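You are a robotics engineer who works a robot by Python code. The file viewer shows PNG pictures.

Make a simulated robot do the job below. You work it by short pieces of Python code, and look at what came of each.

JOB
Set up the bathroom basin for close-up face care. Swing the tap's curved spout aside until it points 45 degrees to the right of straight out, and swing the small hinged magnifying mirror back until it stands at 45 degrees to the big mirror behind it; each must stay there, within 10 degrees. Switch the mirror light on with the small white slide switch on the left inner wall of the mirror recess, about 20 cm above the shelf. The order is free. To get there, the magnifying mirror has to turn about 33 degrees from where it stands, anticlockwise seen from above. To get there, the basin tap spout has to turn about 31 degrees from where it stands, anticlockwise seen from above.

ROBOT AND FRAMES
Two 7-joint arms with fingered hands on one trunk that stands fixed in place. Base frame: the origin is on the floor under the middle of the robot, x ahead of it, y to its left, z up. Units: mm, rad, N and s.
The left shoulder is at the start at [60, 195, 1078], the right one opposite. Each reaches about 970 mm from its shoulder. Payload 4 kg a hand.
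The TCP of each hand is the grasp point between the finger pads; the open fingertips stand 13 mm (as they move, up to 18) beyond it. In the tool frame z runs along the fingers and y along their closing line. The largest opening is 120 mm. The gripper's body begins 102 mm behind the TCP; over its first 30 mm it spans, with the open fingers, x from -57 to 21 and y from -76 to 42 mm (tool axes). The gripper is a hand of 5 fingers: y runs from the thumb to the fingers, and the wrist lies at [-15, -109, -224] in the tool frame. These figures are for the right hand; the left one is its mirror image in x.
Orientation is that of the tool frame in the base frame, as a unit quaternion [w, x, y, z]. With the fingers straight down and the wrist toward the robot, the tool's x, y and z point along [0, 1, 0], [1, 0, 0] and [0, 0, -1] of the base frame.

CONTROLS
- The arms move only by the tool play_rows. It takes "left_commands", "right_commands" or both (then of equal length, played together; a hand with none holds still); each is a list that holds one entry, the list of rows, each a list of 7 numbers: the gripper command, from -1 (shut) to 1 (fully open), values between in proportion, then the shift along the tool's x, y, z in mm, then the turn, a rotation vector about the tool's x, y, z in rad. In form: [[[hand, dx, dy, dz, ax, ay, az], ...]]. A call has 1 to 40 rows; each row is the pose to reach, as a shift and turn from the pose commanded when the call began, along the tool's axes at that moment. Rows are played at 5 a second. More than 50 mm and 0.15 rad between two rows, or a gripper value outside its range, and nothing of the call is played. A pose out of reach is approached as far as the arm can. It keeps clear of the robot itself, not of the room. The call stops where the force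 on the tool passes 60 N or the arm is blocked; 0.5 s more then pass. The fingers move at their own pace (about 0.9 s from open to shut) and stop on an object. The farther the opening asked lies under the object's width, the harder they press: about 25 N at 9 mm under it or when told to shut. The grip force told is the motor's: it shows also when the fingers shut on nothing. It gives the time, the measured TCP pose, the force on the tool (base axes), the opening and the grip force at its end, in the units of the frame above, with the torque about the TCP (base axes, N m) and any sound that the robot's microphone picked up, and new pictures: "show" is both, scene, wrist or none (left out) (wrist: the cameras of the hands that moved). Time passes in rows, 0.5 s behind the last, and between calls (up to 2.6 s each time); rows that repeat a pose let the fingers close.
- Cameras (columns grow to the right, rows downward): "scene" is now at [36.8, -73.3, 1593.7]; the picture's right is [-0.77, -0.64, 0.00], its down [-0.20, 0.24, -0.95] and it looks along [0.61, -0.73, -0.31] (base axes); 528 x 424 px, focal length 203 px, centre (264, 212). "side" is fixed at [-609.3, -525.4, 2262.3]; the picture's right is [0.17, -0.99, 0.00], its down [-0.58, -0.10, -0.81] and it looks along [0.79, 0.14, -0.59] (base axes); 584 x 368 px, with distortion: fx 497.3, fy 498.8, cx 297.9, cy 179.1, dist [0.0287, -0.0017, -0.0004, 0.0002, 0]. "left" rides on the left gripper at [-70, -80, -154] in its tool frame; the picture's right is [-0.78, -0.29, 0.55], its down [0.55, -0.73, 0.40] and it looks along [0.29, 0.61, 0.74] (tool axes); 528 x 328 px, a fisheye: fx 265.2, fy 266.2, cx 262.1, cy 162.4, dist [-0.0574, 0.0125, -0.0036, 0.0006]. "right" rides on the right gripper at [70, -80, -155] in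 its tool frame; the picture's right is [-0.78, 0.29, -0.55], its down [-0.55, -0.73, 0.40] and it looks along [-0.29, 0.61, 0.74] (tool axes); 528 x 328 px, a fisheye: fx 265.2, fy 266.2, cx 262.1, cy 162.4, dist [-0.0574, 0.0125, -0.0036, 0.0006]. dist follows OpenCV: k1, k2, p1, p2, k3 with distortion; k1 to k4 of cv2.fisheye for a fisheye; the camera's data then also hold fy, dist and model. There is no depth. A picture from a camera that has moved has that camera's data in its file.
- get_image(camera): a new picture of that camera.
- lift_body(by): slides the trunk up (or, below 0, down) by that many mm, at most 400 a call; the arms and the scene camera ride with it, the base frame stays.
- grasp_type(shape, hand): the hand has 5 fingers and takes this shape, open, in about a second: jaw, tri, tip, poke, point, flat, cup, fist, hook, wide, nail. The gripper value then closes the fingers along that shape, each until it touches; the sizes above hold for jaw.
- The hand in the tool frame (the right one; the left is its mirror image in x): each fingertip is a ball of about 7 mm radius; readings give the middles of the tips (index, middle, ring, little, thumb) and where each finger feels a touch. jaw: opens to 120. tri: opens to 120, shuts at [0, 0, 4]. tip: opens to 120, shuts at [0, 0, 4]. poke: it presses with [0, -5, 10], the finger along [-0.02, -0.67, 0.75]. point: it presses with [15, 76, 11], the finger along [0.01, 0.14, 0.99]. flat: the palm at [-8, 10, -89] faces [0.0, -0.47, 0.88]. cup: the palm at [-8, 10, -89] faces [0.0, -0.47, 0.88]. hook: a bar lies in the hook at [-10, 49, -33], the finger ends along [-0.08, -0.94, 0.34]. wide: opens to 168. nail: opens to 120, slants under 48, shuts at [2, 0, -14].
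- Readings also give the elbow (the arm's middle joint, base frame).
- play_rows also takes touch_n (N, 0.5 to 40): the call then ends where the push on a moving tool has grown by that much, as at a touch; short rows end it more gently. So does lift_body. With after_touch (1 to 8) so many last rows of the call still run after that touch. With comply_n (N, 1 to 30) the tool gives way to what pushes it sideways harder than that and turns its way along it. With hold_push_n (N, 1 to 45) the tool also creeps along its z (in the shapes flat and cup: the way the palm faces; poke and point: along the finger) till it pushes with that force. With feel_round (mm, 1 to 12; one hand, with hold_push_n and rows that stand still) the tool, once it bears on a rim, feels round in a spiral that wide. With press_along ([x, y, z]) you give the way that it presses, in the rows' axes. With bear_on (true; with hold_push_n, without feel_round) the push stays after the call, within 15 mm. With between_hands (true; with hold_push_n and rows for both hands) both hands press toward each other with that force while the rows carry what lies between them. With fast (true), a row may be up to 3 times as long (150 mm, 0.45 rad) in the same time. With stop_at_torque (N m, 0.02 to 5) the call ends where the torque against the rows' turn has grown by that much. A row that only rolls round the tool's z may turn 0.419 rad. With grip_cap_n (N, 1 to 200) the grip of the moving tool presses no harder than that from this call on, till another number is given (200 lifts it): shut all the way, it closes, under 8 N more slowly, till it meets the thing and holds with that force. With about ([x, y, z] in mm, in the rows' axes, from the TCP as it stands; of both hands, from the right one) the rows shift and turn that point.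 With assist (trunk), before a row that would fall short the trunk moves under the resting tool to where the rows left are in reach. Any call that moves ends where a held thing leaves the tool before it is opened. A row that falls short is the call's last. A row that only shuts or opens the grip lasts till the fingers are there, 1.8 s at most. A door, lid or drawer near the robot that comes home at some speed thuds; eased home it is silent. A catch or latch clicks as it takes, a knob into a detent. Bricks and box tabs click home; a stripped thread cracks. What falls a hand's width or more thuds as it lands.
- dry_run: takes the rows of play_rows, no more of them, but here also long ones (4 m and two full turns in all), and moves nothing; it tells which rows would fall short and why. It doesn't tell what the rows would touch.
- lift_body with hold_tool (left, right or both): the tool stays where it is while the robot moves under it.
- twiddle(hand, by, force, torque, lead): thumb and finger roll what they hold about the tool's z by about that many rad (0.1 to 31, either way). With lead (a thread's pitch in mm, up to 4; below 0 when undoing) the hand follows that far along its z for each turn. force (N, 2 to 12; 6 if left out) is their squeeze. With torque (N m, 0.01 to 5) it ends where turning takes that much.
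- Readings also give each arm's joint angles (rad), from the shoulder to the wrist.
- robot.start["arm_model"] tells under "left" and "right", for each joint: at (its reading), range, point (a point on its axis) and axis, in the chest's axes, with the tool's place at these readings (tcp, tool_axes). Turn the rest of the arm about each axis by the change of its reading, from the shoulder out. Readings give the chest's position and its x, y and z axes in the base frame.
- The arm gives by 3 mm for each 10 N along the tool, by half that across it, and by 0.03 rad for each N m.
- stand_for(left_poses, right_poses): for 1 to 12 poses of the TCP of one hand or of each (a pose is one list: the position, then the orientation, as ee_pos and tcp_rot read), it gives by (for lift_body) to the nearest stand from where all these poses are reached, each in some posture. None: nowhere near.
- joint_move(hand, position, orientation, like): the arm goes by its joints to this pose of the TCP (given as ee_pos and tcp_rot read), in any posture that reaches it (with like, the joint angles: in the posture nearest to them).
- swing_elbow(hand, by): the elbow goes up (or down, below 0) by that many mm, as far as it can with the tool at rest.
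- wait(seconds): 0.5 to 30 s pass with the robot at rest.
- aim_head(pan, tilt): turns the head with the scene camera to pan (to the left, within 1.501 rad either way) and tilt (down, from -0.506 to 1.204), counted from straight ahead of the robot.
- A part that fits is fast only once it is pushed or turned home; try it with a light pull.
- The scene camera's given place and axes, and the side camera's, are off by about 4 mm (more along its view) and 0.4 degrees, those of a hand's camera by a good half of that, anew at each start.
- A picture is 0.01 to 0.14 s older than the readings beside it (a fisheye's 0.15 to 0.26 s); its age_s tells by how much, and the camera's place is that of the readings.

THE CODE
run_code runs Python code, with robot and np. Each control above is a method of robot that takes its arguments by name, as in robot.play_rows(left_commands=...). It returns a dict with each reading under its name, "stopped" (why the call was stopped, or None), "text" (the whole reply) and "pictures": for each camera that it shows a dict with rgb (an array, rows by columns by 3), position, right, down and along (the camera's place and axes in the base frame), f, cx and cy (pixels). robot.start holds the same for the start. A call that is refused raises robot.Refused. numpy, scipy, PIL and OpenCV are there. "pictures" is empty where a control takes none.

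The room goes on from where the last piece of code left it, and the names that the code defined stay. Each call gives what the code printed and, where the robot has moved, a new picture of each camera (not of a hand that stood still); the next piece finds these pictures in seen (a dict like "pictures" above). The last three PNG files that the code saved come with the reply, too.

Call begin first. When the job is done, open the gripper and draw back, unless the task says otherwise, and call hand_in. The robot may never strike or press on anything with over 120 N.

Request:
begin()

```text
The code runs in /workdir/runs/start0.
time_s: 0.0
left_ee_pos: [457.0, 193.1, 1314.1]
left_tcp_rot: [0.0, 0.708, 0.706, -0.001]
left_wrist_force: [-1.0, -0.8, -0.2]
left_moment: [0.04, 0.0, -0.02]
left_width: 119.6
left_grasp_force: 0.3
left_shape: jaw
left_fingertips: [[-5.9, 66.9, 5.2], [11.7, 66.6, 4.7], [28.1, 68.1, 0.7], [43.1, 69.1, -17.5], [0.5, -66.5, 2.3]]
left_joint angles: [-0.22, -0.22, 0.335, 1.749, -0.555, 1.213, 0.538]
left_elbow: [13.5, 314.5, 1407.3]
right_ee_pos: [576.6, -195.3, 1237.6]
right_tcp_rot: [-0.001, 0.707, 0.707, 0.0]
right_wrist_force: [-0.4, -0.2, -0.3]
right_moment: [0.02, 0.02, 0.02]
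right_width: 120.0
right_grasp_force: 0.0
right_shape: jaw
right_fingertips: [[5.7, 66.4, 5.1], [-11.0, 67.0, 4.4], [-28.4, 67.2, -0.2], [-43.0, 69.0, -18.0], [0.3, -67.1, 1.5]]
right_joint angles: [0.007, 0.052, 0.433, 1.691, -0.667, 0.981, 0.56]
right_elbow: [113.9, -298.5, 1411.0]
trunk travel left (down, up): [-500.0, 90.0]
chest position: [4.4, -1.1, 1078.6]
chest axes: [[1.0, 0.0, -0.0046], [0.0, 1.0, 0.0006], [0.0046, -0.0006, 1.0]]
head pan, tilt: [-0.873, 0.318]
at 0 s; pictures: scene, right, left, side
```

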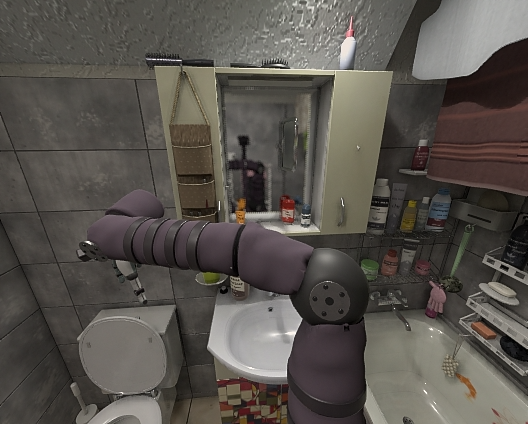

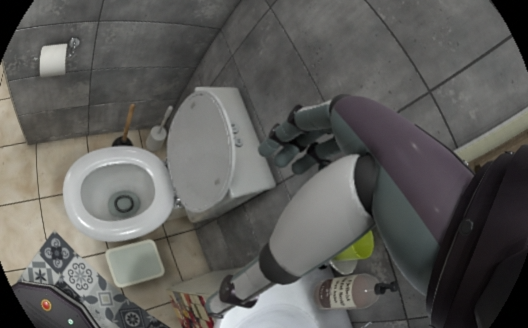

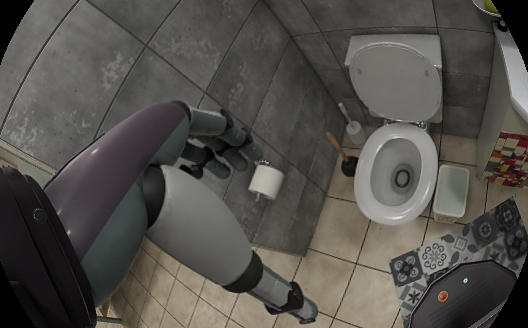

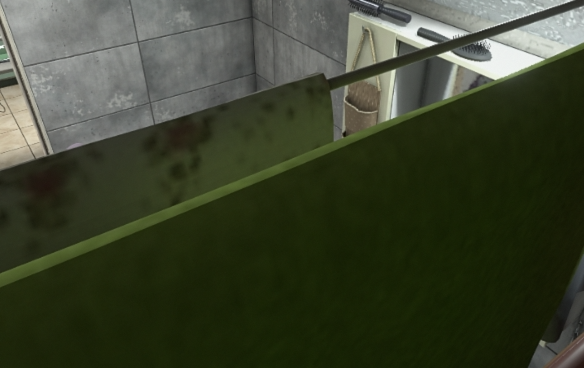

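```python
import json, cv2
from PIL import Image
print(robot.start.keys())
print(robot.start['arm_model'])
for k,p in robot.start['pictures'].items():
    print(k,{a:b for a,b in p.items() if a!='rgb'})
def up(p,name,box=None,s=3):
    im=Image.fromarray(np.asarray(p['rgb'] if isinstance(p,dict) else p).astype(np.uint8))
    if box: im=im.crop(box)
    im=im.resize((int(im.width*s),int(im.height*s)),Image.BICUBIC); im.save(name)
up(robot.start['pictures']['scene'],'a.png',(140,40,420,400),4)
print([m for m in dir(robot) if not m.startswith('_')])
```

```text
dict_keys(['stopped', 'text', 'time_s', 'left_ee_pos', 'left_tcp_rot', 'left_wrist_force', 'left_moment', 'left_width', 'left_grasp_force', 'left_shape', 'left_fingertips', 'left_joint angles', 'left_elbow', 'right_ee_pos', 'right_tcp_rot', 'right_wrist_force', 'right_moment', 'right_width', 'right_grasp_force', 'right_shape', 'right_fingertips', 'right_joint angles', 'right_elbow', 'trunk travel left (down, up)', 'chest position', 'chest axes', 'head pan, tilt', 'pictures', 'arm_model'])
{'left': {'at': [-0.22061, -0.22009, 0.33458, 1.7483, -0.55414, 1.2137, 0.53826], 'range': [[-2.25147, 2.25147], [-1.46608, 2.05949], [-2.56563, 2.56563], [0.03491, 2.56563], [-2.86234, 2.86234], [-2.00713, 2.00713], [-3.00197, 3.00197]], 'point': [[55.8, 138.2, -156.2], [55.1, 195.3, -0.1], [32.1, 235.5, 94.9], [9.7, 313.4, 330.8], [103.5, 270.3, 390.7], [334.6, 210.6, 461.9], [377.2, 210.5, 406.3]], 'axis': [[-0.0043, 0.3435, 0.9392], [0.2204, 0.9164, -0.3341], [0.2171, -0.3801, -0.8991], [0.5205, 0.8243, -0.2227], [-0.8512, 0.4801, -0.2121], [0.4069, 0.8588, 0.3114], [-0.6082, 0.0004, 0.7938]], 'slides': [False, False, False, False, False, False, False], 'tcp': [445.0, 195.5, 239.1], 'tool_axes': [[-0.0001, 1.0, -0.0005], [1.0,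 0.0001, 0.008], [0.008, -0.0005, -1.0]]}, 'right': {'at': [0.00716, 0.05288, 0.43232, 1.69122, -0.66619, 0.98157, 0.56025], 'range': [[-2.25147, 2.25147], [-1.46608, 2.05949], [-2.56563, 2.56563], [0.03491, 2.56563], [-2.86234, 2.86234], [-2.00713, 2.00713], [-3.00197, 3.00197]], 'point': [[55.8, -137.1, -156.0], [55.1, -194.0, 0.1], [60.2, -230.2, 99.3], [106.4, -299.3, 334.5], [213.9, -260.2, 368.5], [457.0, -208.8, 386.3], [499.5, -208.8, 330.7]], 'axis': [[0.0043, 0.3423, -0.9396], [0.0056, 0.9396, 0.3424], [0.0486, -0.3422, 0.9384], [-0.4135, 0.8483, 0.3308], [0.8968, 0.4423, -0.0132], [-0.4224, 0.8469, -0.3231], [0.6079, 0.0003, -0.794]], 'slides': [False, False, False, False, False, False, False], 'tcp': [567.3, -193.8, 163.5], 'tool_axes': [[-0.0005, 1.0, -0.0001], [1.0, 0.0006, 0.0076], [0.0076, -0.0001, -1.0]]}}
scene {'position': array([  36.8,  -73.3, 1593.7]), 'right': array([-0.7662, -0.6426,  0.0031]), 'down': array([-0.2045,  0.2393, -0.9492]), 'along': array([ 0.6092, -0.7279, -0.3148]), 'f': 202.9, 'cx': 264.0, 'cy': 212.0, 'age_s': 0.04}
right {'position': array([ 499.3, -126.2, 1391.2]), 'right': array([ 0.2917, -0.7848,  0.5468]), 'down': array([-0.7357, -0.5494, -0.396 ]), 'along': array([ 0.6112, -0.2868, -0.7376]), 'f': 265.2, 'cx': 262.1, 'cy': 162.4, 'fy': 266.2, 'dist': array([-0.0574,  0.0125, -0.0036,  0.0006]), 'model': 'fisheye', 'age_s': 0.189}
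left {'position': array([ 375.4,  125.7, 1467.6]), 'right': array([-0.2908, -0.7837, -0.5489]), 'down': array([-0.7349,  0.5503, -0.3963]), 'along': array([ 0.6126,  0.2882, -0.7359]), 'f': 265.2, 'cx': 262.1, 'cy': 162.4, 'fy': 266.2, 'dist': array([-0.0574,  0.0125, -0.0036,  0.0006]), 'model': 'fisheye', 'age_s': 0.238}
side {'position': array([-609.3, -525.4, 2262.3]), 'right': array([ 0.1703, -0.9854,  0.    ]), 'down': array([-0.5836, -0.1009, -0.8058]), 'along': array([ 0.794 ,  0.1372, -0.5922]), 'f': 497.3, 'cx': 297.9, 'cy': 179.1, 'fy': 498.8, 'dist': array([ 0.0287, -0.0017, -0.0004,  0.0002,  0.    ]), 'model': 'radial', 'age_s': 0.04}
['Refused', 'start']
at 0 s; pictures: a.png
```

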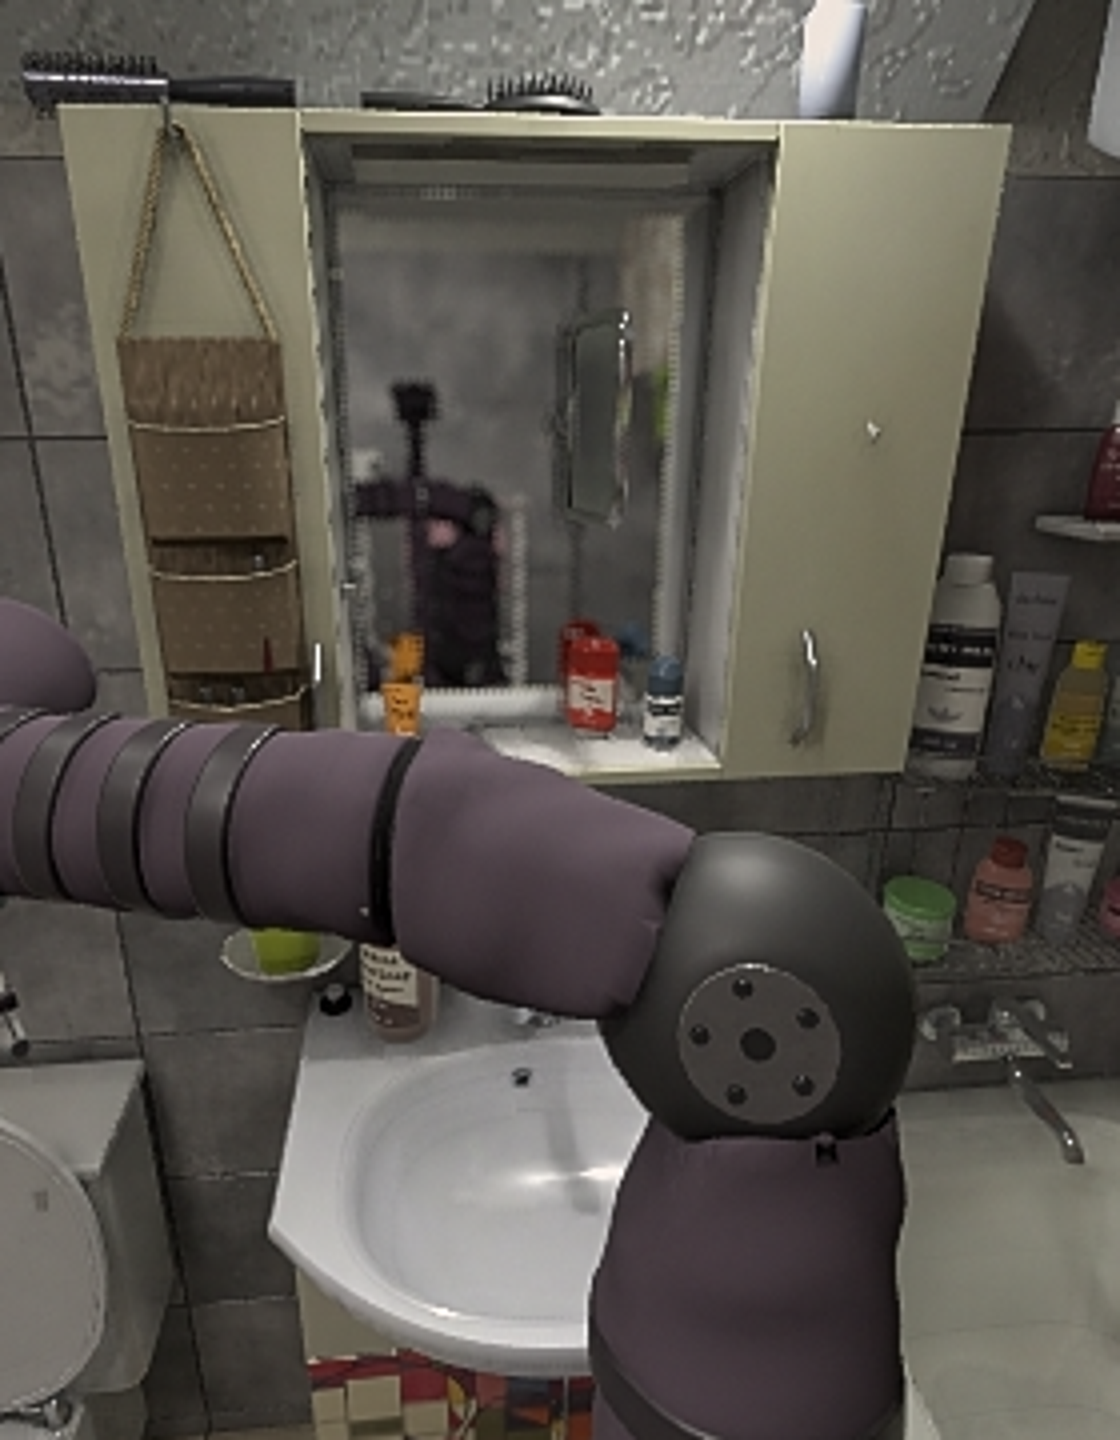

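```python
from scipy.spatial.transform import Rotation as Rot
np.set_printoptions(precision=3,suppress=True,linewidth=150)
PICS={}
PICS['s0']=robot.start['pictures']['scene'];PICS['r0']=robot.start['pictures']['right'];PICS['l0']=robot.start['pictures']['left'];PICS['side0']=robot.start['pictures']['side']
def ray(p,uv):
    u,v=uv
    fx=p['f'];fy=p.get('fy',fx)
    K=np.array([[fx,0,p['cx']],[0,fy,p['cy']],[0,0,1.]])
    if p.get('model')=='fisheye':
        x=(u-p['cx'])/fx;y=(v-p['cy'])/fy;rd=np.hypot(x,y);k=p['dist'];th=rd
        for i in range(30):
            th=rd/(1+k[0]*th**2+k[1]*th**4+k[2]*th**6+k[3]*th**8)
        s=np.sin(th)/max(rd,1e-9); d=np.array([x*s,y*s,np.cos(th)])
    elif p.get('model')=='radial':
        q=cv2.undistortPoints(np.array([[[u,v]]],float),K,np.array(p['dist']))[0,0]; d=np.array([q[0],q[1],1])
    else:
        d=np.array([(u-p['cx'])/fx,(v-p['cy'])/fy,1])
    w=d[0]*np.array(p['right'])+d[1]*np.array(p['down'])+d[2]*np.array(p['along'])
    return np.array(p['position'],float),w/np.linalg.norm(w)
def proj(p,P):
    d=np.array(P,float)-p['position'];x,y,z=d@p['right'],d@p['down'],d@p['along']
    fx=p['f'];fy=p.get('fy',fx)
    if p.get('model')=='fisheye':
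        r=np.hypot(x,y);th=np.arctan2(r,z);k=p['dist'];td=th*(1+k[0]*th**2+k[1]*th**4+k[2]*th**6+k[3]*th**8)
        return np.array([p['cx']+fx*td*x/r,p['cy']+fy*td*y/r])
    if p.get('model')=='radial':
        a,b=x/z,y/z;r2=a*a+b*b;k=p['dist'];s=1+k[0]*r2+k[1]*r2*r2
        return np.array([p['cx']+fx*a*s,p['cy']+fy*b*s])
    return np.array([p['cx']+fx*x/z,p['cy']+fy*y/z])
def tri(*obs):
    A=np.zeros((3,3));b=np.zeros(3)
    for p,uv in obs:
        if isinstance(p,str):p=PICS[p]
        o,d=ray(p,uv);M=np.eye(3)-np.outer(d,d);A+=M;b+=M@o
    X=np.linalg.solve(A,b)
    res=[np.round(proj(PICS[p] if isinstance(p,str) else p,X)-uv,1) for p,uv in obs]
    return X,res
ims=[]
for nm,(pan,tilt) in {'h1':(0,0.4),'h2':(1.3,0.4),'h3':(-1.5,0.3),'h4':(-0.785,0.0)}.items():
    r=robot.aim_head(pan=pan,tilt=tilt);PICS[nm]=r['pictures']['scene'];ims.append(PICS[nm]['rgb'])
    print(PICS[nm]['position'])
up(np.vstack([np.hstack(ims[:2]),np.hstack(ims[2:])]),'a.png',s=1.6)
print(r['text'])
```

```text
[  70.8   -1.1 1585.7]
[   2.3   89.4 1586.1]
[ -16.1  -95.3 1595.5]
[  41.8  -65.4 1623.3]
time_s: 7.8
left_ee_pos: [454.8, 193.9, 1313.9]
left_tcp_rot: [-0.001, 0.708, 0.706, 0.0]
left_wrist_force: [0.6, 0.8, 0.0]
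left_moment: [-0.02, 0.0, 0.0]
left_width: 119.6
left_grasp_force: 0.0
left_shape: jaw
left_fingertips: [[-5.9, 66.9, 5.2], [11.7, 66.6, 4.7], [28.1, 68.1, 0.7], [43.1, 69.1, -17.5], [0.5, -66.5, 2.3]]
left_joint angles: [-0.222, -0.225, 0.335, 1.752, -0.553, 1.215, 0.539]
left_elbow: [11.7, 313.1, 1410.0]
right_ee_pos: [577.2, -195.0, 1236.7]
right_tcp_rot: [-0.001, 0.707, 0.707, 0.0]
right_wrist_force: [0.1, -0.1, 0.3]
right_moment: [0.01, -0.03, -0.01]
right_width: 120.1
right_grasp_force: 0.0
right_shape: jaw
right_fingertips: [[5.7, 66.4, 5.1], [-11.0, 67.0, 4.4], [-28.4, 67.2, -0.2], [-43.0, 69.0, -18.0], [0.3, -67.1, 1.5]]
right_joint angles: [0.007, 0.047, 0.433, 1.696, -0.663, 0.981, 0.559]
right_elbow: [110.9, -299.5, 1409.6]
trunk travel left (down, up): [-500.0, 90.0]
chest position: [5.6, 0.2, 1078.4]
chest axes: [[1.0, 0.0, -0.0044], [0.0, 1.0, 0.0006], [0.0044, -0.0006, 1.0]]
head pan, tilt: [-0.784, 0.0]
at 8 s; pictures: scene, side, a.png
```

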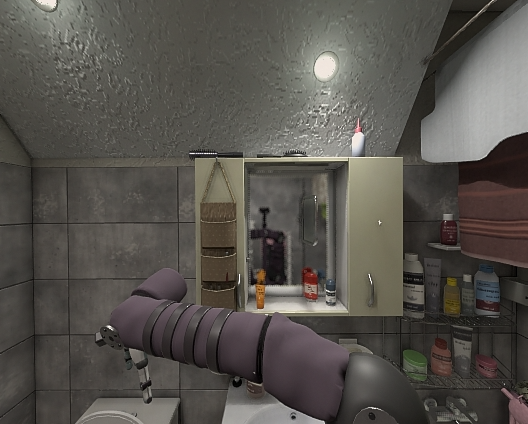

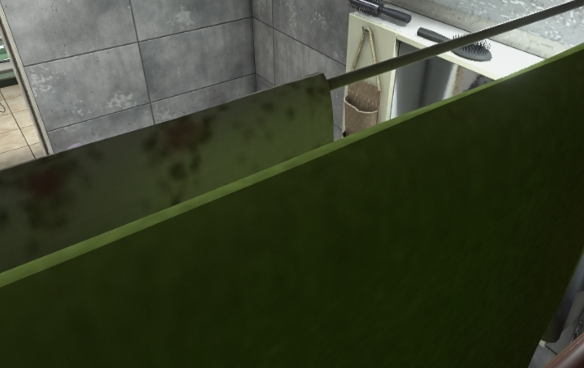

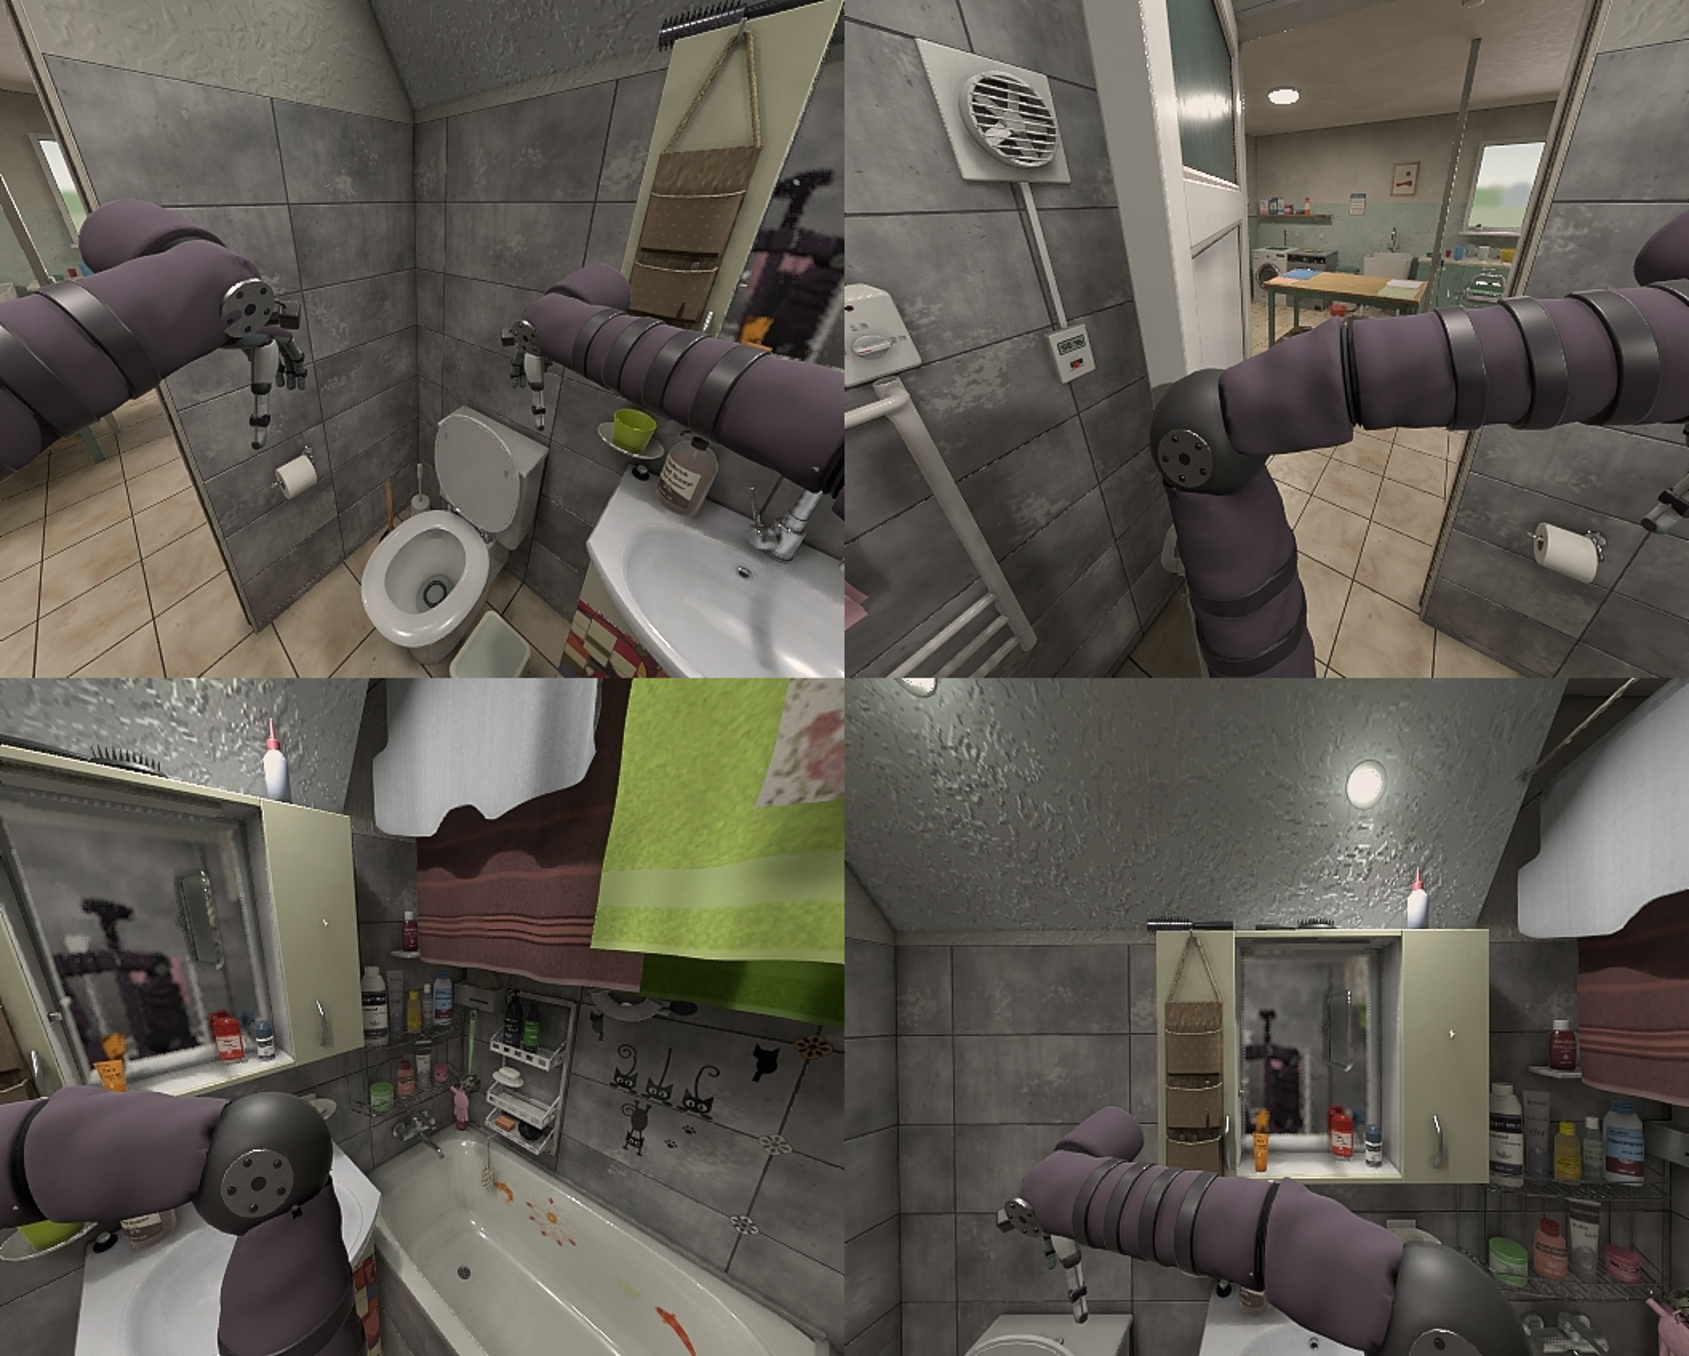

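```python
from PIL import ImageDraw
def crop(p,box,s=5,step=10,marks=None,gain=1.0):
    if isinstance(p,str):p=PICS[p]
    a=np.clip(np.asarray(p['rgb']).astype(float)*gain,0,255).astype(np.uint8)
    im=Image.fromarray(a).crop(box)
    im=im.resize((int(im.width*s),int(im.height*s)),Image.BICUBIC)
    d=ImageDraw.Draw(im)
    for u in range((box[0]//step+1)*step,box[2],step):
        x=(u-box[0]+0.5)*s; d.line([(x,0),(x,8)],fill=(255,255,0)); d.text((x-8,9),str(u),fill=(255,255,0))
    for v in range((box[1]//step+1)*step,box[3],step):
        y=(v-box[1]+0.5)*s; d.line([(0,y),(8,y)],fill=(255,255,0)); d.text((10,y-5),str(v),fill=(255,255,0))
    for m in (marks or []):
        q=proj(p,m) if len(m)==3 else m
        x=(q[0]-box[0]+0.5)*s;y=(q[1]-box[1]+0.5)*s
        d.ellipse([x-3,y-3,x+3,y+3],outline=(0,255,0))
    return im
crop('h4',(185,140,415,330),6).save('a.png')
crop('h3',(0,30,240,290),5).save('b.png')
crop('h1',(340,0,528,424),3).save('c.png')
```

```text
at 8 s; pictures: a.png, b.png, c.png
```

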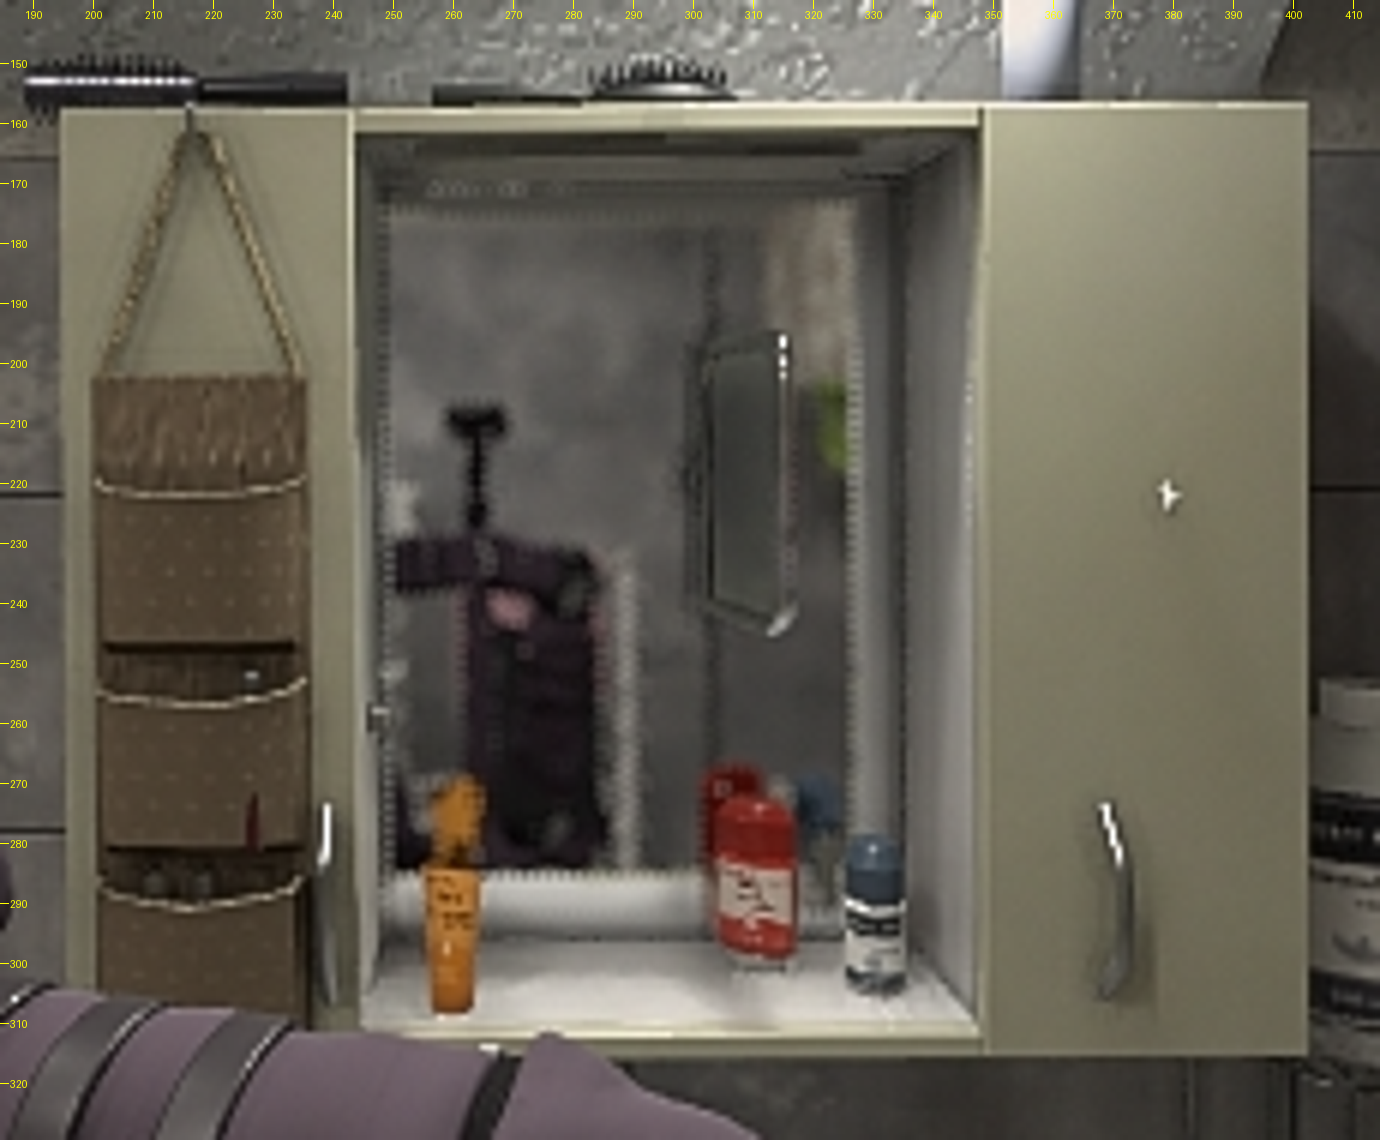

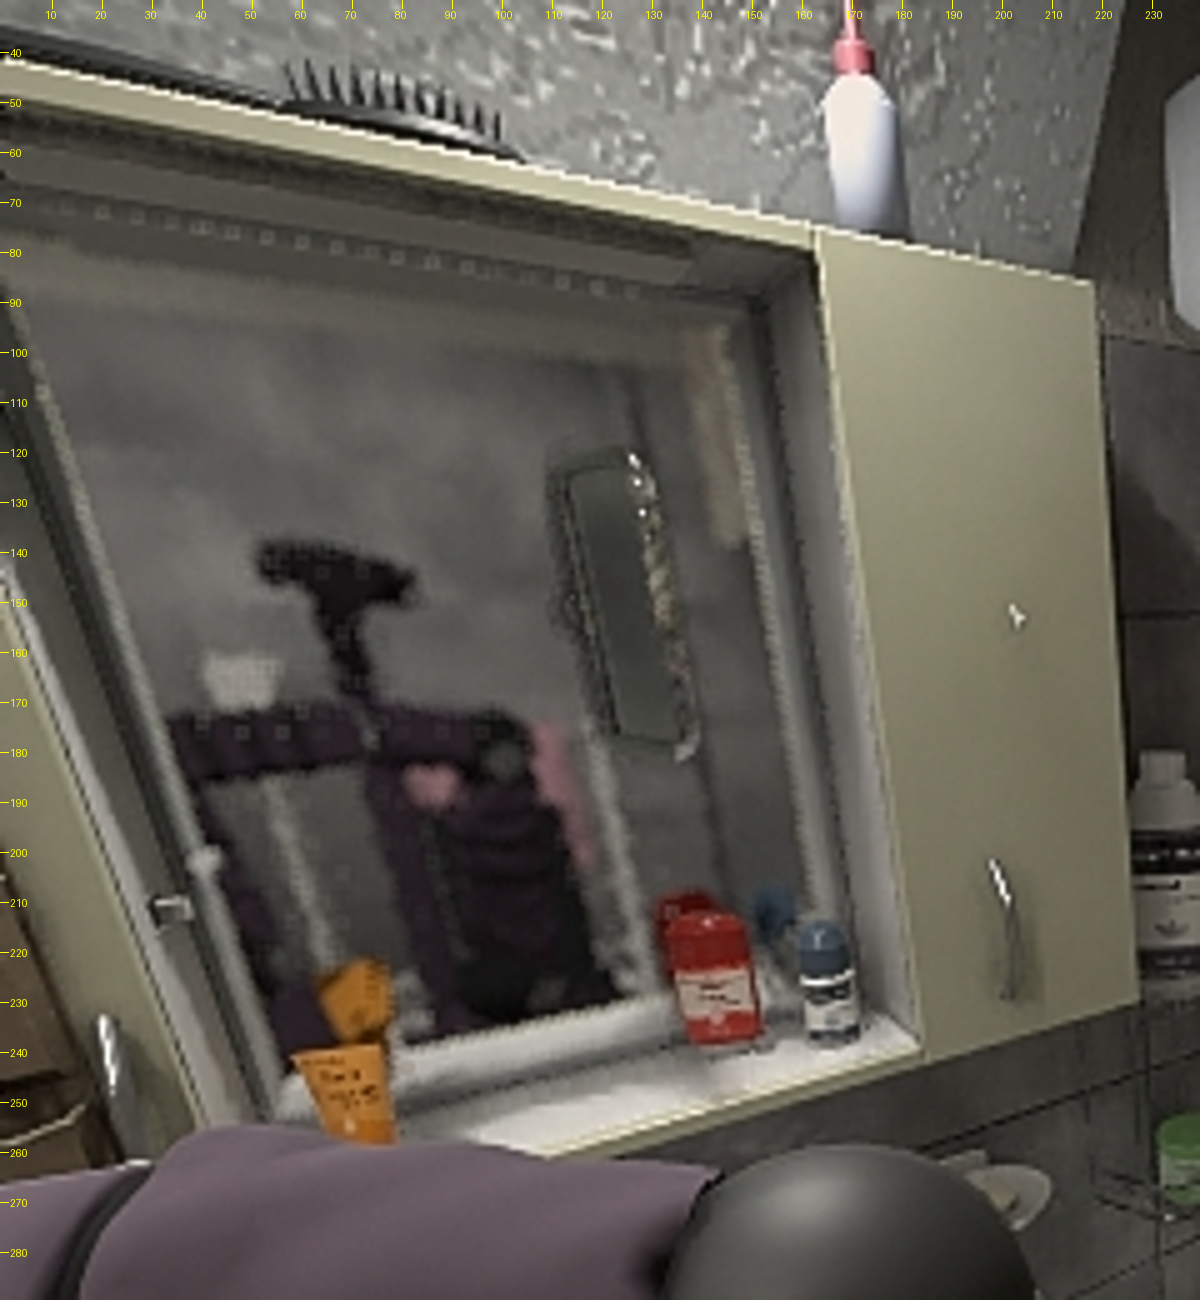

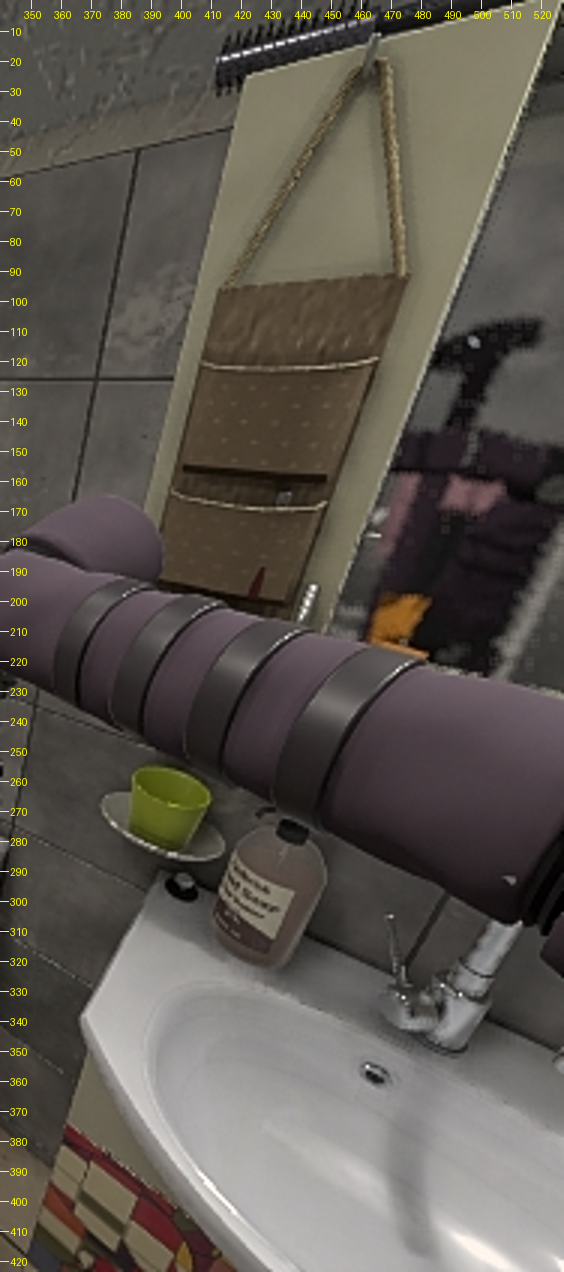

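```python
n=np.array([1,-1,0])/2**.5; u=np.array([-1,-1,0])/2**.5; ez=np.array([0,0,1.])
RM=np.array([u,n,ez])  # room: (right, into wall, up)
def W(P): return RM@np.array(P,float)
def B(w): return RM.T@np.array(w,float)
for nm,obs in {
 'TL':[('h4',(194.5,157.7)),('h1',(420.5,24.5)),('s0',(154,65.8))],
 'TLs':[('h4',(194.5,157.7)),('h1',(420.5,24.5)),('s0',(154,65.8)),('side0',(349,13))],
 'TR':[('h4',(402.5,156.5)),('h3',(218,86)),('s0',(392.3,71))],
 'BR':[('h4',(402.5,315)),('h3',(227,229.5)),('s0',(365.8,232.3))],
 'shelfR':[('h4',(347.5,311.5)),('h3',(183.5,238.5)),('s0',(319.5,231))],
 'switch':[('h4',(247.5,258)),('h3',(34,210.5)),('s0',(226.8,186.2))],
}.items():
    X,res=tri(*obs);print(nm,X.round(),W(X).round(),res)
crop('side0',(320,0,584,150),4).save('a.png')
```

```text
TL [ 723. -396. 1813.] [-231.  791. 1813.] [array([-0.4, -0.3]), array([0.1, 2.5]), array([-0.3, -1.6])]
TLs [ 767. -422. 1825.] [-244.  841. 1825.] [array([0.7, 0. ]), array([-0.7,  4.2]), array([ 1.5, -0.3]), array([-2.7, -2.8])]
TR [ 198. -871. 1805.] [ 476.  756. 1805.] [array([-0.9,  0.9]), array([ 0.1, -1.3]), array([0.7, 0.4])]
BR [ 197. -881. 1272.] [ 484.  762. 1272.] [array([-0.4,  0.4]), array([ 0. , -0.5]), array([0.3, 0.1])]
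shelfR [ 342. -784. 1268.] [ 312.  796. 1268.] [array([-0.3, -0.1]), array([-0.1, -0.2]), array([0.3, 0.3])]
switch [ 661. -590. 1434.] [ -51.  885. 1434.] [array([-0.3,  0.6]), array([-0.1, -1.7]), array([0.1, 0.6])]
at 8 s; pictures: a.png
```

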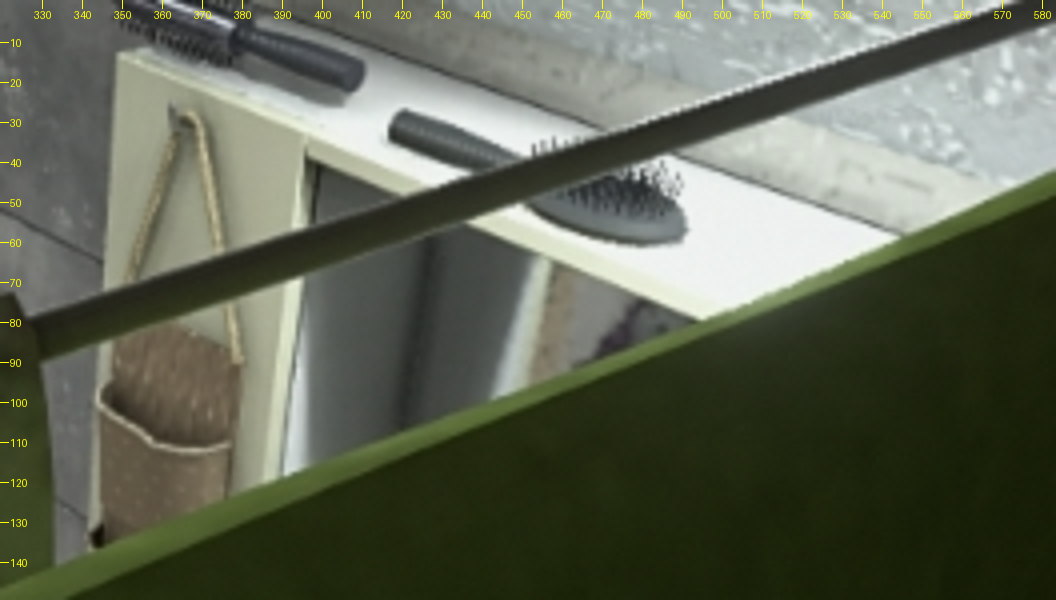

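```python
AM=robot.start['arm_model']
S={}
def upd(r):
    for k,v in r.items():
        if k not in('text','pictures'):S[k]=v
    return r
upd(r)
def q2R(q): return Rot.from_quat([q[1],q[2],q[3],q[0]]).as_matrix()
def R2q(R):
    q=Rot.from_matrix(R).as_quat();return [q[3],q[0],q[1],q[2]]
def fk(q,hand='right',chest=None):
    m=AM[hand];R=np.eye(3);t=np.zeros(3);pts=[]
    for i in range(7):
        a=np.array(m['axis'][i]);a/=np.linalg.norm(a);p=np.array(m['point'][i])
        pts.append(R@p+t)
        Ri=Rot.from_rotvec(a*(q[i]-m['at'][i])).as_matrix()
        t=t+R@(p-Ri@p);R=R@Ri
    tcp=R@np.array(m['tcp'])+t;Rt=R@np.array(m['tool_axes']).T
    C=np.array(S['chest axes']).T;c=np.array(S['chest position'] if chest is None else chest)
    return C@tcp+c,C@Rt,[C@p+c for p in pts]
P,R,pts=fk(S['right_joint angles']);print(P,S['right_ee_pos'],R,pts[3],S['right_elbow'])
r=upd(robot.lift_body(by=-120));print(r['text'])
r=upd(robot.aim_head(pan=-0.785,tilt=0.0));PICS['h5']=r['pictures']['scene']
r=upd(robot.lift_body(by=200));print(r['text'])
r=upd(robot.aim_head(pan=-0.785,tilt=0.0));PICS['h6']=r['pictures']['scene']
print(PICS['h5']['position'],PICS['h6']['position'])
crop('h5',(185,110,415,300),5).save('a.png')
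crop('h6',(185,160,415,350),5).save('b.png')
```

```text
[ 571.615 -193.35  1239.926] [577.2, -195.0, 1236.7] [[-0.002  1.     0.004]
 [ 1.     0.002  0.001]
 [ 0.001  0.004 -1.   ]] [ 111.4   -299.362 1412.554] [110.9, -299.5, 1409.6]
time_s: 9.9
left_ee_pos: [455.3, 194.1, 1194.0]
left_tcp_rot: [-0.001, 0.708, 0.706, 0.0]
left_wrist_force: [0.0, -0.4, 0.0]
left_moment: [0.0, 0.0, 0.0]
left_width: 119.6
left_grasp_force: 0.1
left_shape: jaw
left_fingertips: [[-5.9, 66.9, 5.2], [11.7, 66.6, 4.7], [28.1, 68.1, 0.7], [43.1, 69.1, -17.5], [0.5, -66.5, 2.3]]
left_joint angles: [-0.215, -0.22, 0.34, 1.747, -0.553, 1.216, 0.538]
left_elbow: [15.3, 312.2, 1290.2]
right_ee_pos: [577.3, -194.2, 1117.5]
right_tcp_rot: [-0.001, 0.707, 0.708, 0.0]
right_wrist_force: [0.7, -0.5, -0.4]
right_moment: [-0.01, -0.02, 0.03]
right_width: 120.1
right_grasp_force: 0.0
right_shape: jaw
right_fingertips: [[5.7, 66.4, 5.1], [-11.0, 67.0, 4.4], [-28.4, 67.2, -0.2], [-43.0, 69.0, -18.0], [0.3, -67.1, 1.5]]
right_joint angles: [-0.017, 0.052, 0.407, 1.689, -0.663, 0.983, 0.559]
right_elbow: [114.6, -299.6, 1292.7]
trunk travel left (down, up): [-380.0, 210.0]
chest position: [3.5, -0.4, 959.0]
chest axes: [[1.0, 0.0, -0.0044], [0.0, 1.0, 0.0006], [0.0044, -0.0006, 1.0]]
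head pan, tilt: [-0.784, 0.0]
time_s: 13.8
left_ee_pos: [456.1, 193.6, 1392.9]
left_tcp_rot: [-0.001, 0.708, 0.706, 0.0]
left_wrist_force: [0.2, -0.8, -0.2]
left_moment: [-0.02, -0.03, 0.01]
left_width: 119.6
left_grasp_force: 0.0
left_shape: jaw
left_fingertips: [[-5.9, 66.9, 5.2], [11.7, 66.6, 4.7], [28.1, 68.1, 0.7], [43.1, 69.1, -17.5], [0.5, -66.5, 2.3]]
left_joint angles: [-0.218, -0.223, 0.337, 1.754, -0.553, 1.213, 0.539]
left_elbow: [15.6, 313.3, 1487.4]
right_ee_pos: [577.2, -194.1, 1315.2]
right_tcp_rot: [-0.002, 0.707, 0.707, 0.0]
right_wrist_force: [-0.2, -0.6, 0.3]
right_moment: [-0.02, 0.0, 0.0]
right_width: 120.1
right_grasp_force: 0.1
right_shape: jaw
right_fingertips: [[5.7, 66.4, 5.1], [-11.0, 67.0, 4.4], [-28.4, 67.2, -0.2], [-43.0, 69.0, -18.0], [0.3, -67.1, 1.5]]
right_joint angles: [0.007, 0.049, 0.431, 1.698, -0.665, 0.979, 0.562]
right_elbow: [112.4, -299.9, 1490.0]
trunk travel left (down, up): [-580.0, 10.0]
chest position: [4.5, -0.9, 1158.9]
chest axes: [[1.0, 0.0, -0.0042], [0.0, 1.0, 0.0006], [0.0042, -0.0006, 1.0]]
head pan, tilt: [-0.784, 0.0]
[  41.3  -65.3 1503.4] [  42.2  -65.4 1703.1]
at 15 s; pictures: scene, right, left, side, a.png, b.png
```

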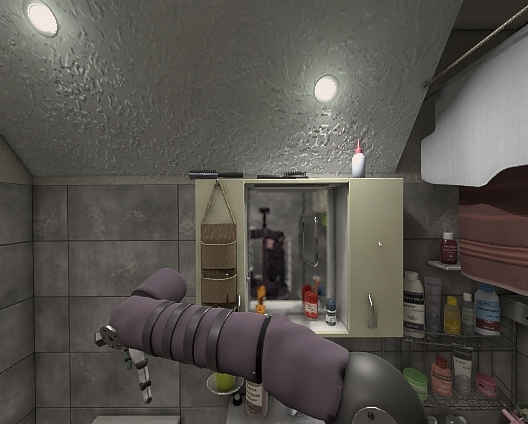

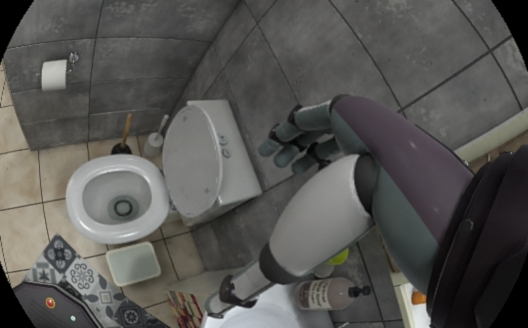

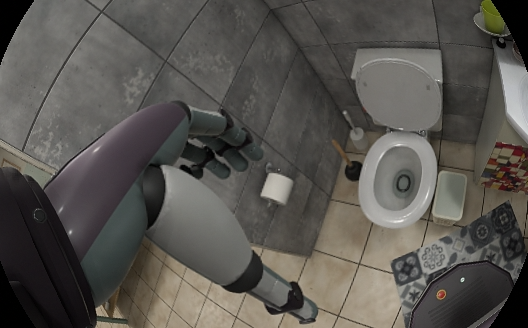

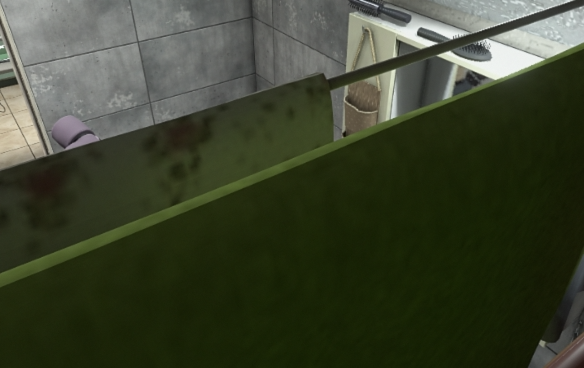

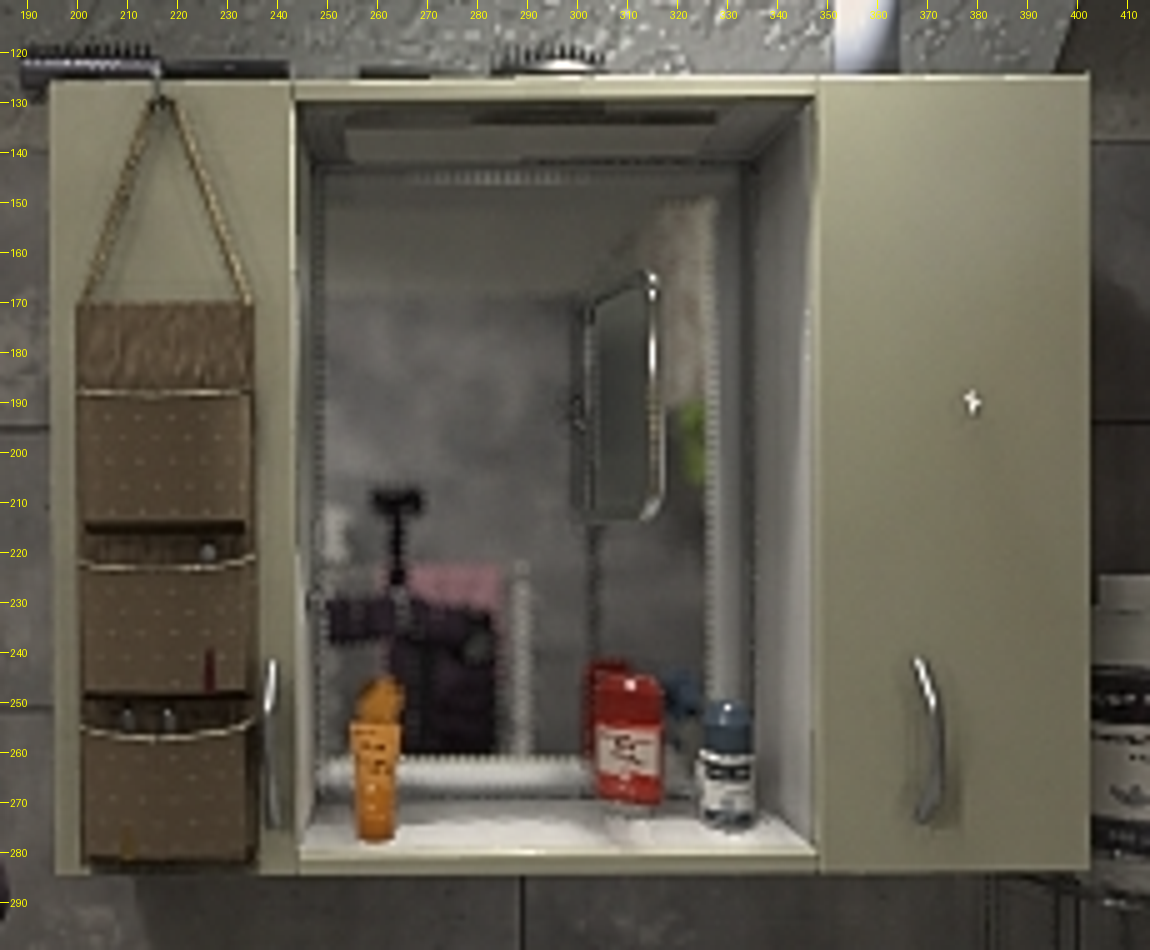

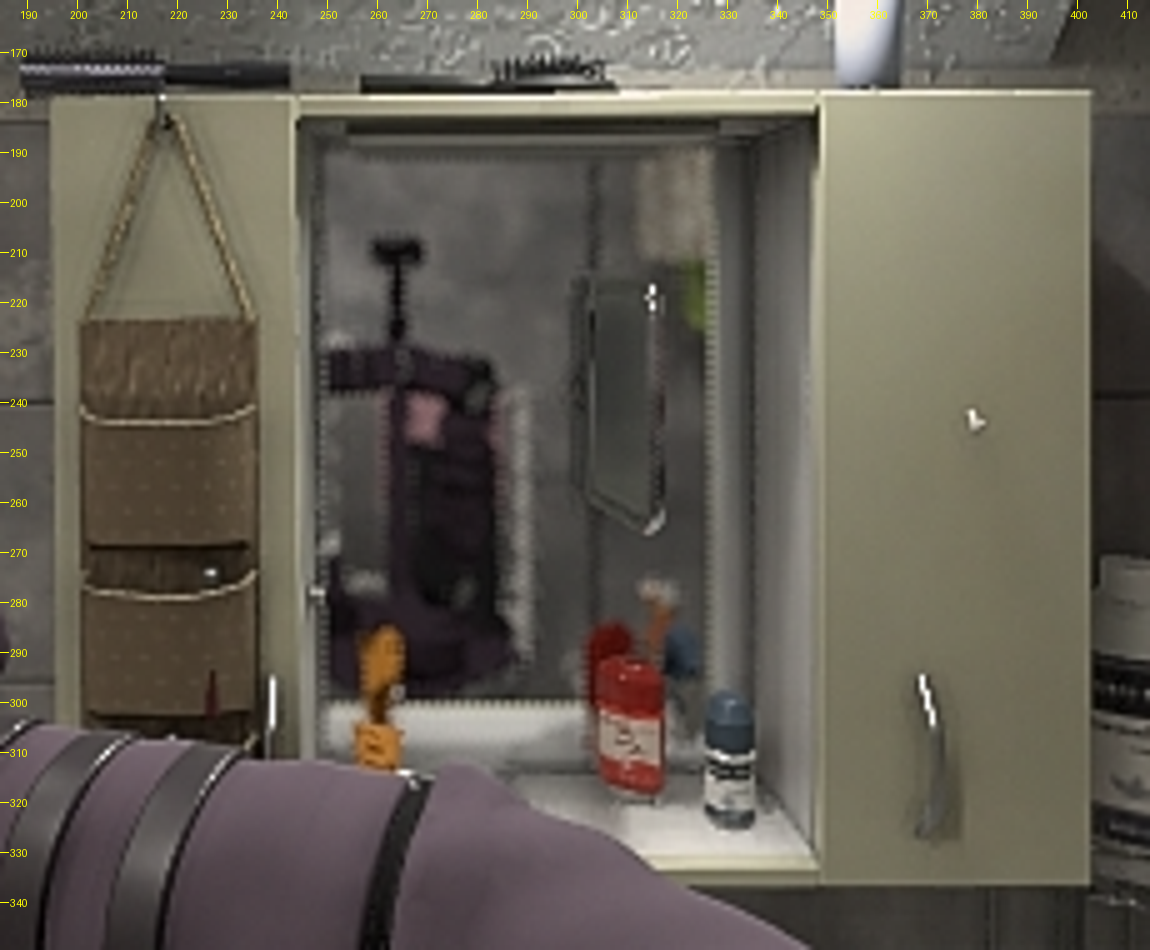

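```python
for nm,obs in {
 'TL':[('h4',(194.5,157.7)),('h5',(194.3,125.5)),('h6',(194.7,178.5))],
 'TR':[('h4',(402.5,156.5)),('h5',(402.3,124)),('h6',(402.7,177.4))],
 'BR':[('h4',(402.5,315)),('h5',(402.3,283.3)),('h6',(402.7,336.3))],
 'shelfR':[('h4',(347.5,311.5)),('h5',(347.5,280)),('h6',(348,332.8))],
 'backR':[('h4',(335,296)),('h5',(335,269)),('h6',(335,314))],
 'recTL':[('h4',(243.7,161.5)),('h5',(243.5,129.5)),('h6',(244,182.5))],
 'switch':[('h4',(247.5,258)),('h6',(247.8,278)),('h3',(34,210.5))],
 'mtop':[('h4',(314.5,194.5)),('h5',(314,163.3)),('h6',(314.5,215.3))],
 'mbot':[('h4',(314,245)),('h5',(314,213.8)),('h6',(314.5,266.3))],
 'mhingebot':[('h4',(302.5,240)),('h5',(302.5,213)),('h6',(302.5,259))],
 'tube':[('h4',(260,308)),('h5',(259.8,277.3))],
 'tubetop':[('h4',(260,284)),('h5',(259.8,253.8)),('h6',(260,304.5))],
 'red':[('h4',(310.5,272)),('h5',(310.2,244.2)),('h6',(310.5,291))],
}.items():
    X,res=tri(*obs);print(nm,X.round(),W(X).round(),res)
print('shoulder',W(fk(S['right_joint angles'])[2][1]))
```

```text
TL [ 769. -420. 1826.] [-247.  840. 1826.] [array([-0. , -0.3]), array([0.2, 0.1]), array([-0.2,  0.1])]
TR [ 214. -966. 1830.] [ 532.  834. 1830.] [array([-0. , -0.3]), array([0.2, 0.1]), array([-0.2,  0.2])]
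BR [ 213. -976. 1233.] [ 539.  841. 1233.] [array([-0.,  0.]), array([ 0.2, -0. ]), array([-0.2, -0.1])]
shelfR [ 361. -833. 1244.] [ 334.  844. 1244.] [array([0.1, 0.1]), array([ 0.2, -0. ]), array([-0.3, -0.1])]
backR [ 455. -924. 1248.] [ 331.  975. 1248.] [array([-0., -0.]), array([ 0., -0.]), array([ 0., -0.])]
recTL [ 638. -551. 1811.] [ -61.  841. 1811.] [array([ 0. , -0.1]), array([0.2, 0.1]), array([-0.2,  0.1])]
switch [ 677. -603. 1429.] [ -52.  905. 1429.] [array([-0.2,  0.7]), array([-0.5,  0.2]), array([ 1. , -1.5])]
mtop [ 457. -752. 1688.] [ 208.  855. 1688.] [array([-0.2, -0. ]), array([ 0.3, -0. ]), array([-0.1, -0. ])]
mbot [ 454. -746. 1495.] [ 207.  848. 1495.] [array([0.1, 0.2]), array([ 0.2, -0.1]), array([-0.3, -0.1])]
mhingebot [ 548. -807. 1497.] [ 183.  958. 1497.] [array([-0. ,  0.4]), array([ 0. , -0.2]), array([ 0. , -0.2])]
tube [ 612. -613. 1246.] [   0.  866. 1246.] [array([-0.1,  0. ]), array([ 0.1, -0. ])]
tubetop [ 618. -619. 1336.] [   0.  875. 1336.] [array([-0.1,  0.1]), array([ 0.1, -0.1]), array([-0.1, -0.1])]
red [ 515. -818. 1364.] [ 214.  942. 1364.] [array([-0.1,  0.2]), array([ 0.2, -0.1]), array([-0.1, -0.1])]
shoulder [  95.459  180.171 1158.141]
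at 15 s; pictures: none, as the robot has not moved
```

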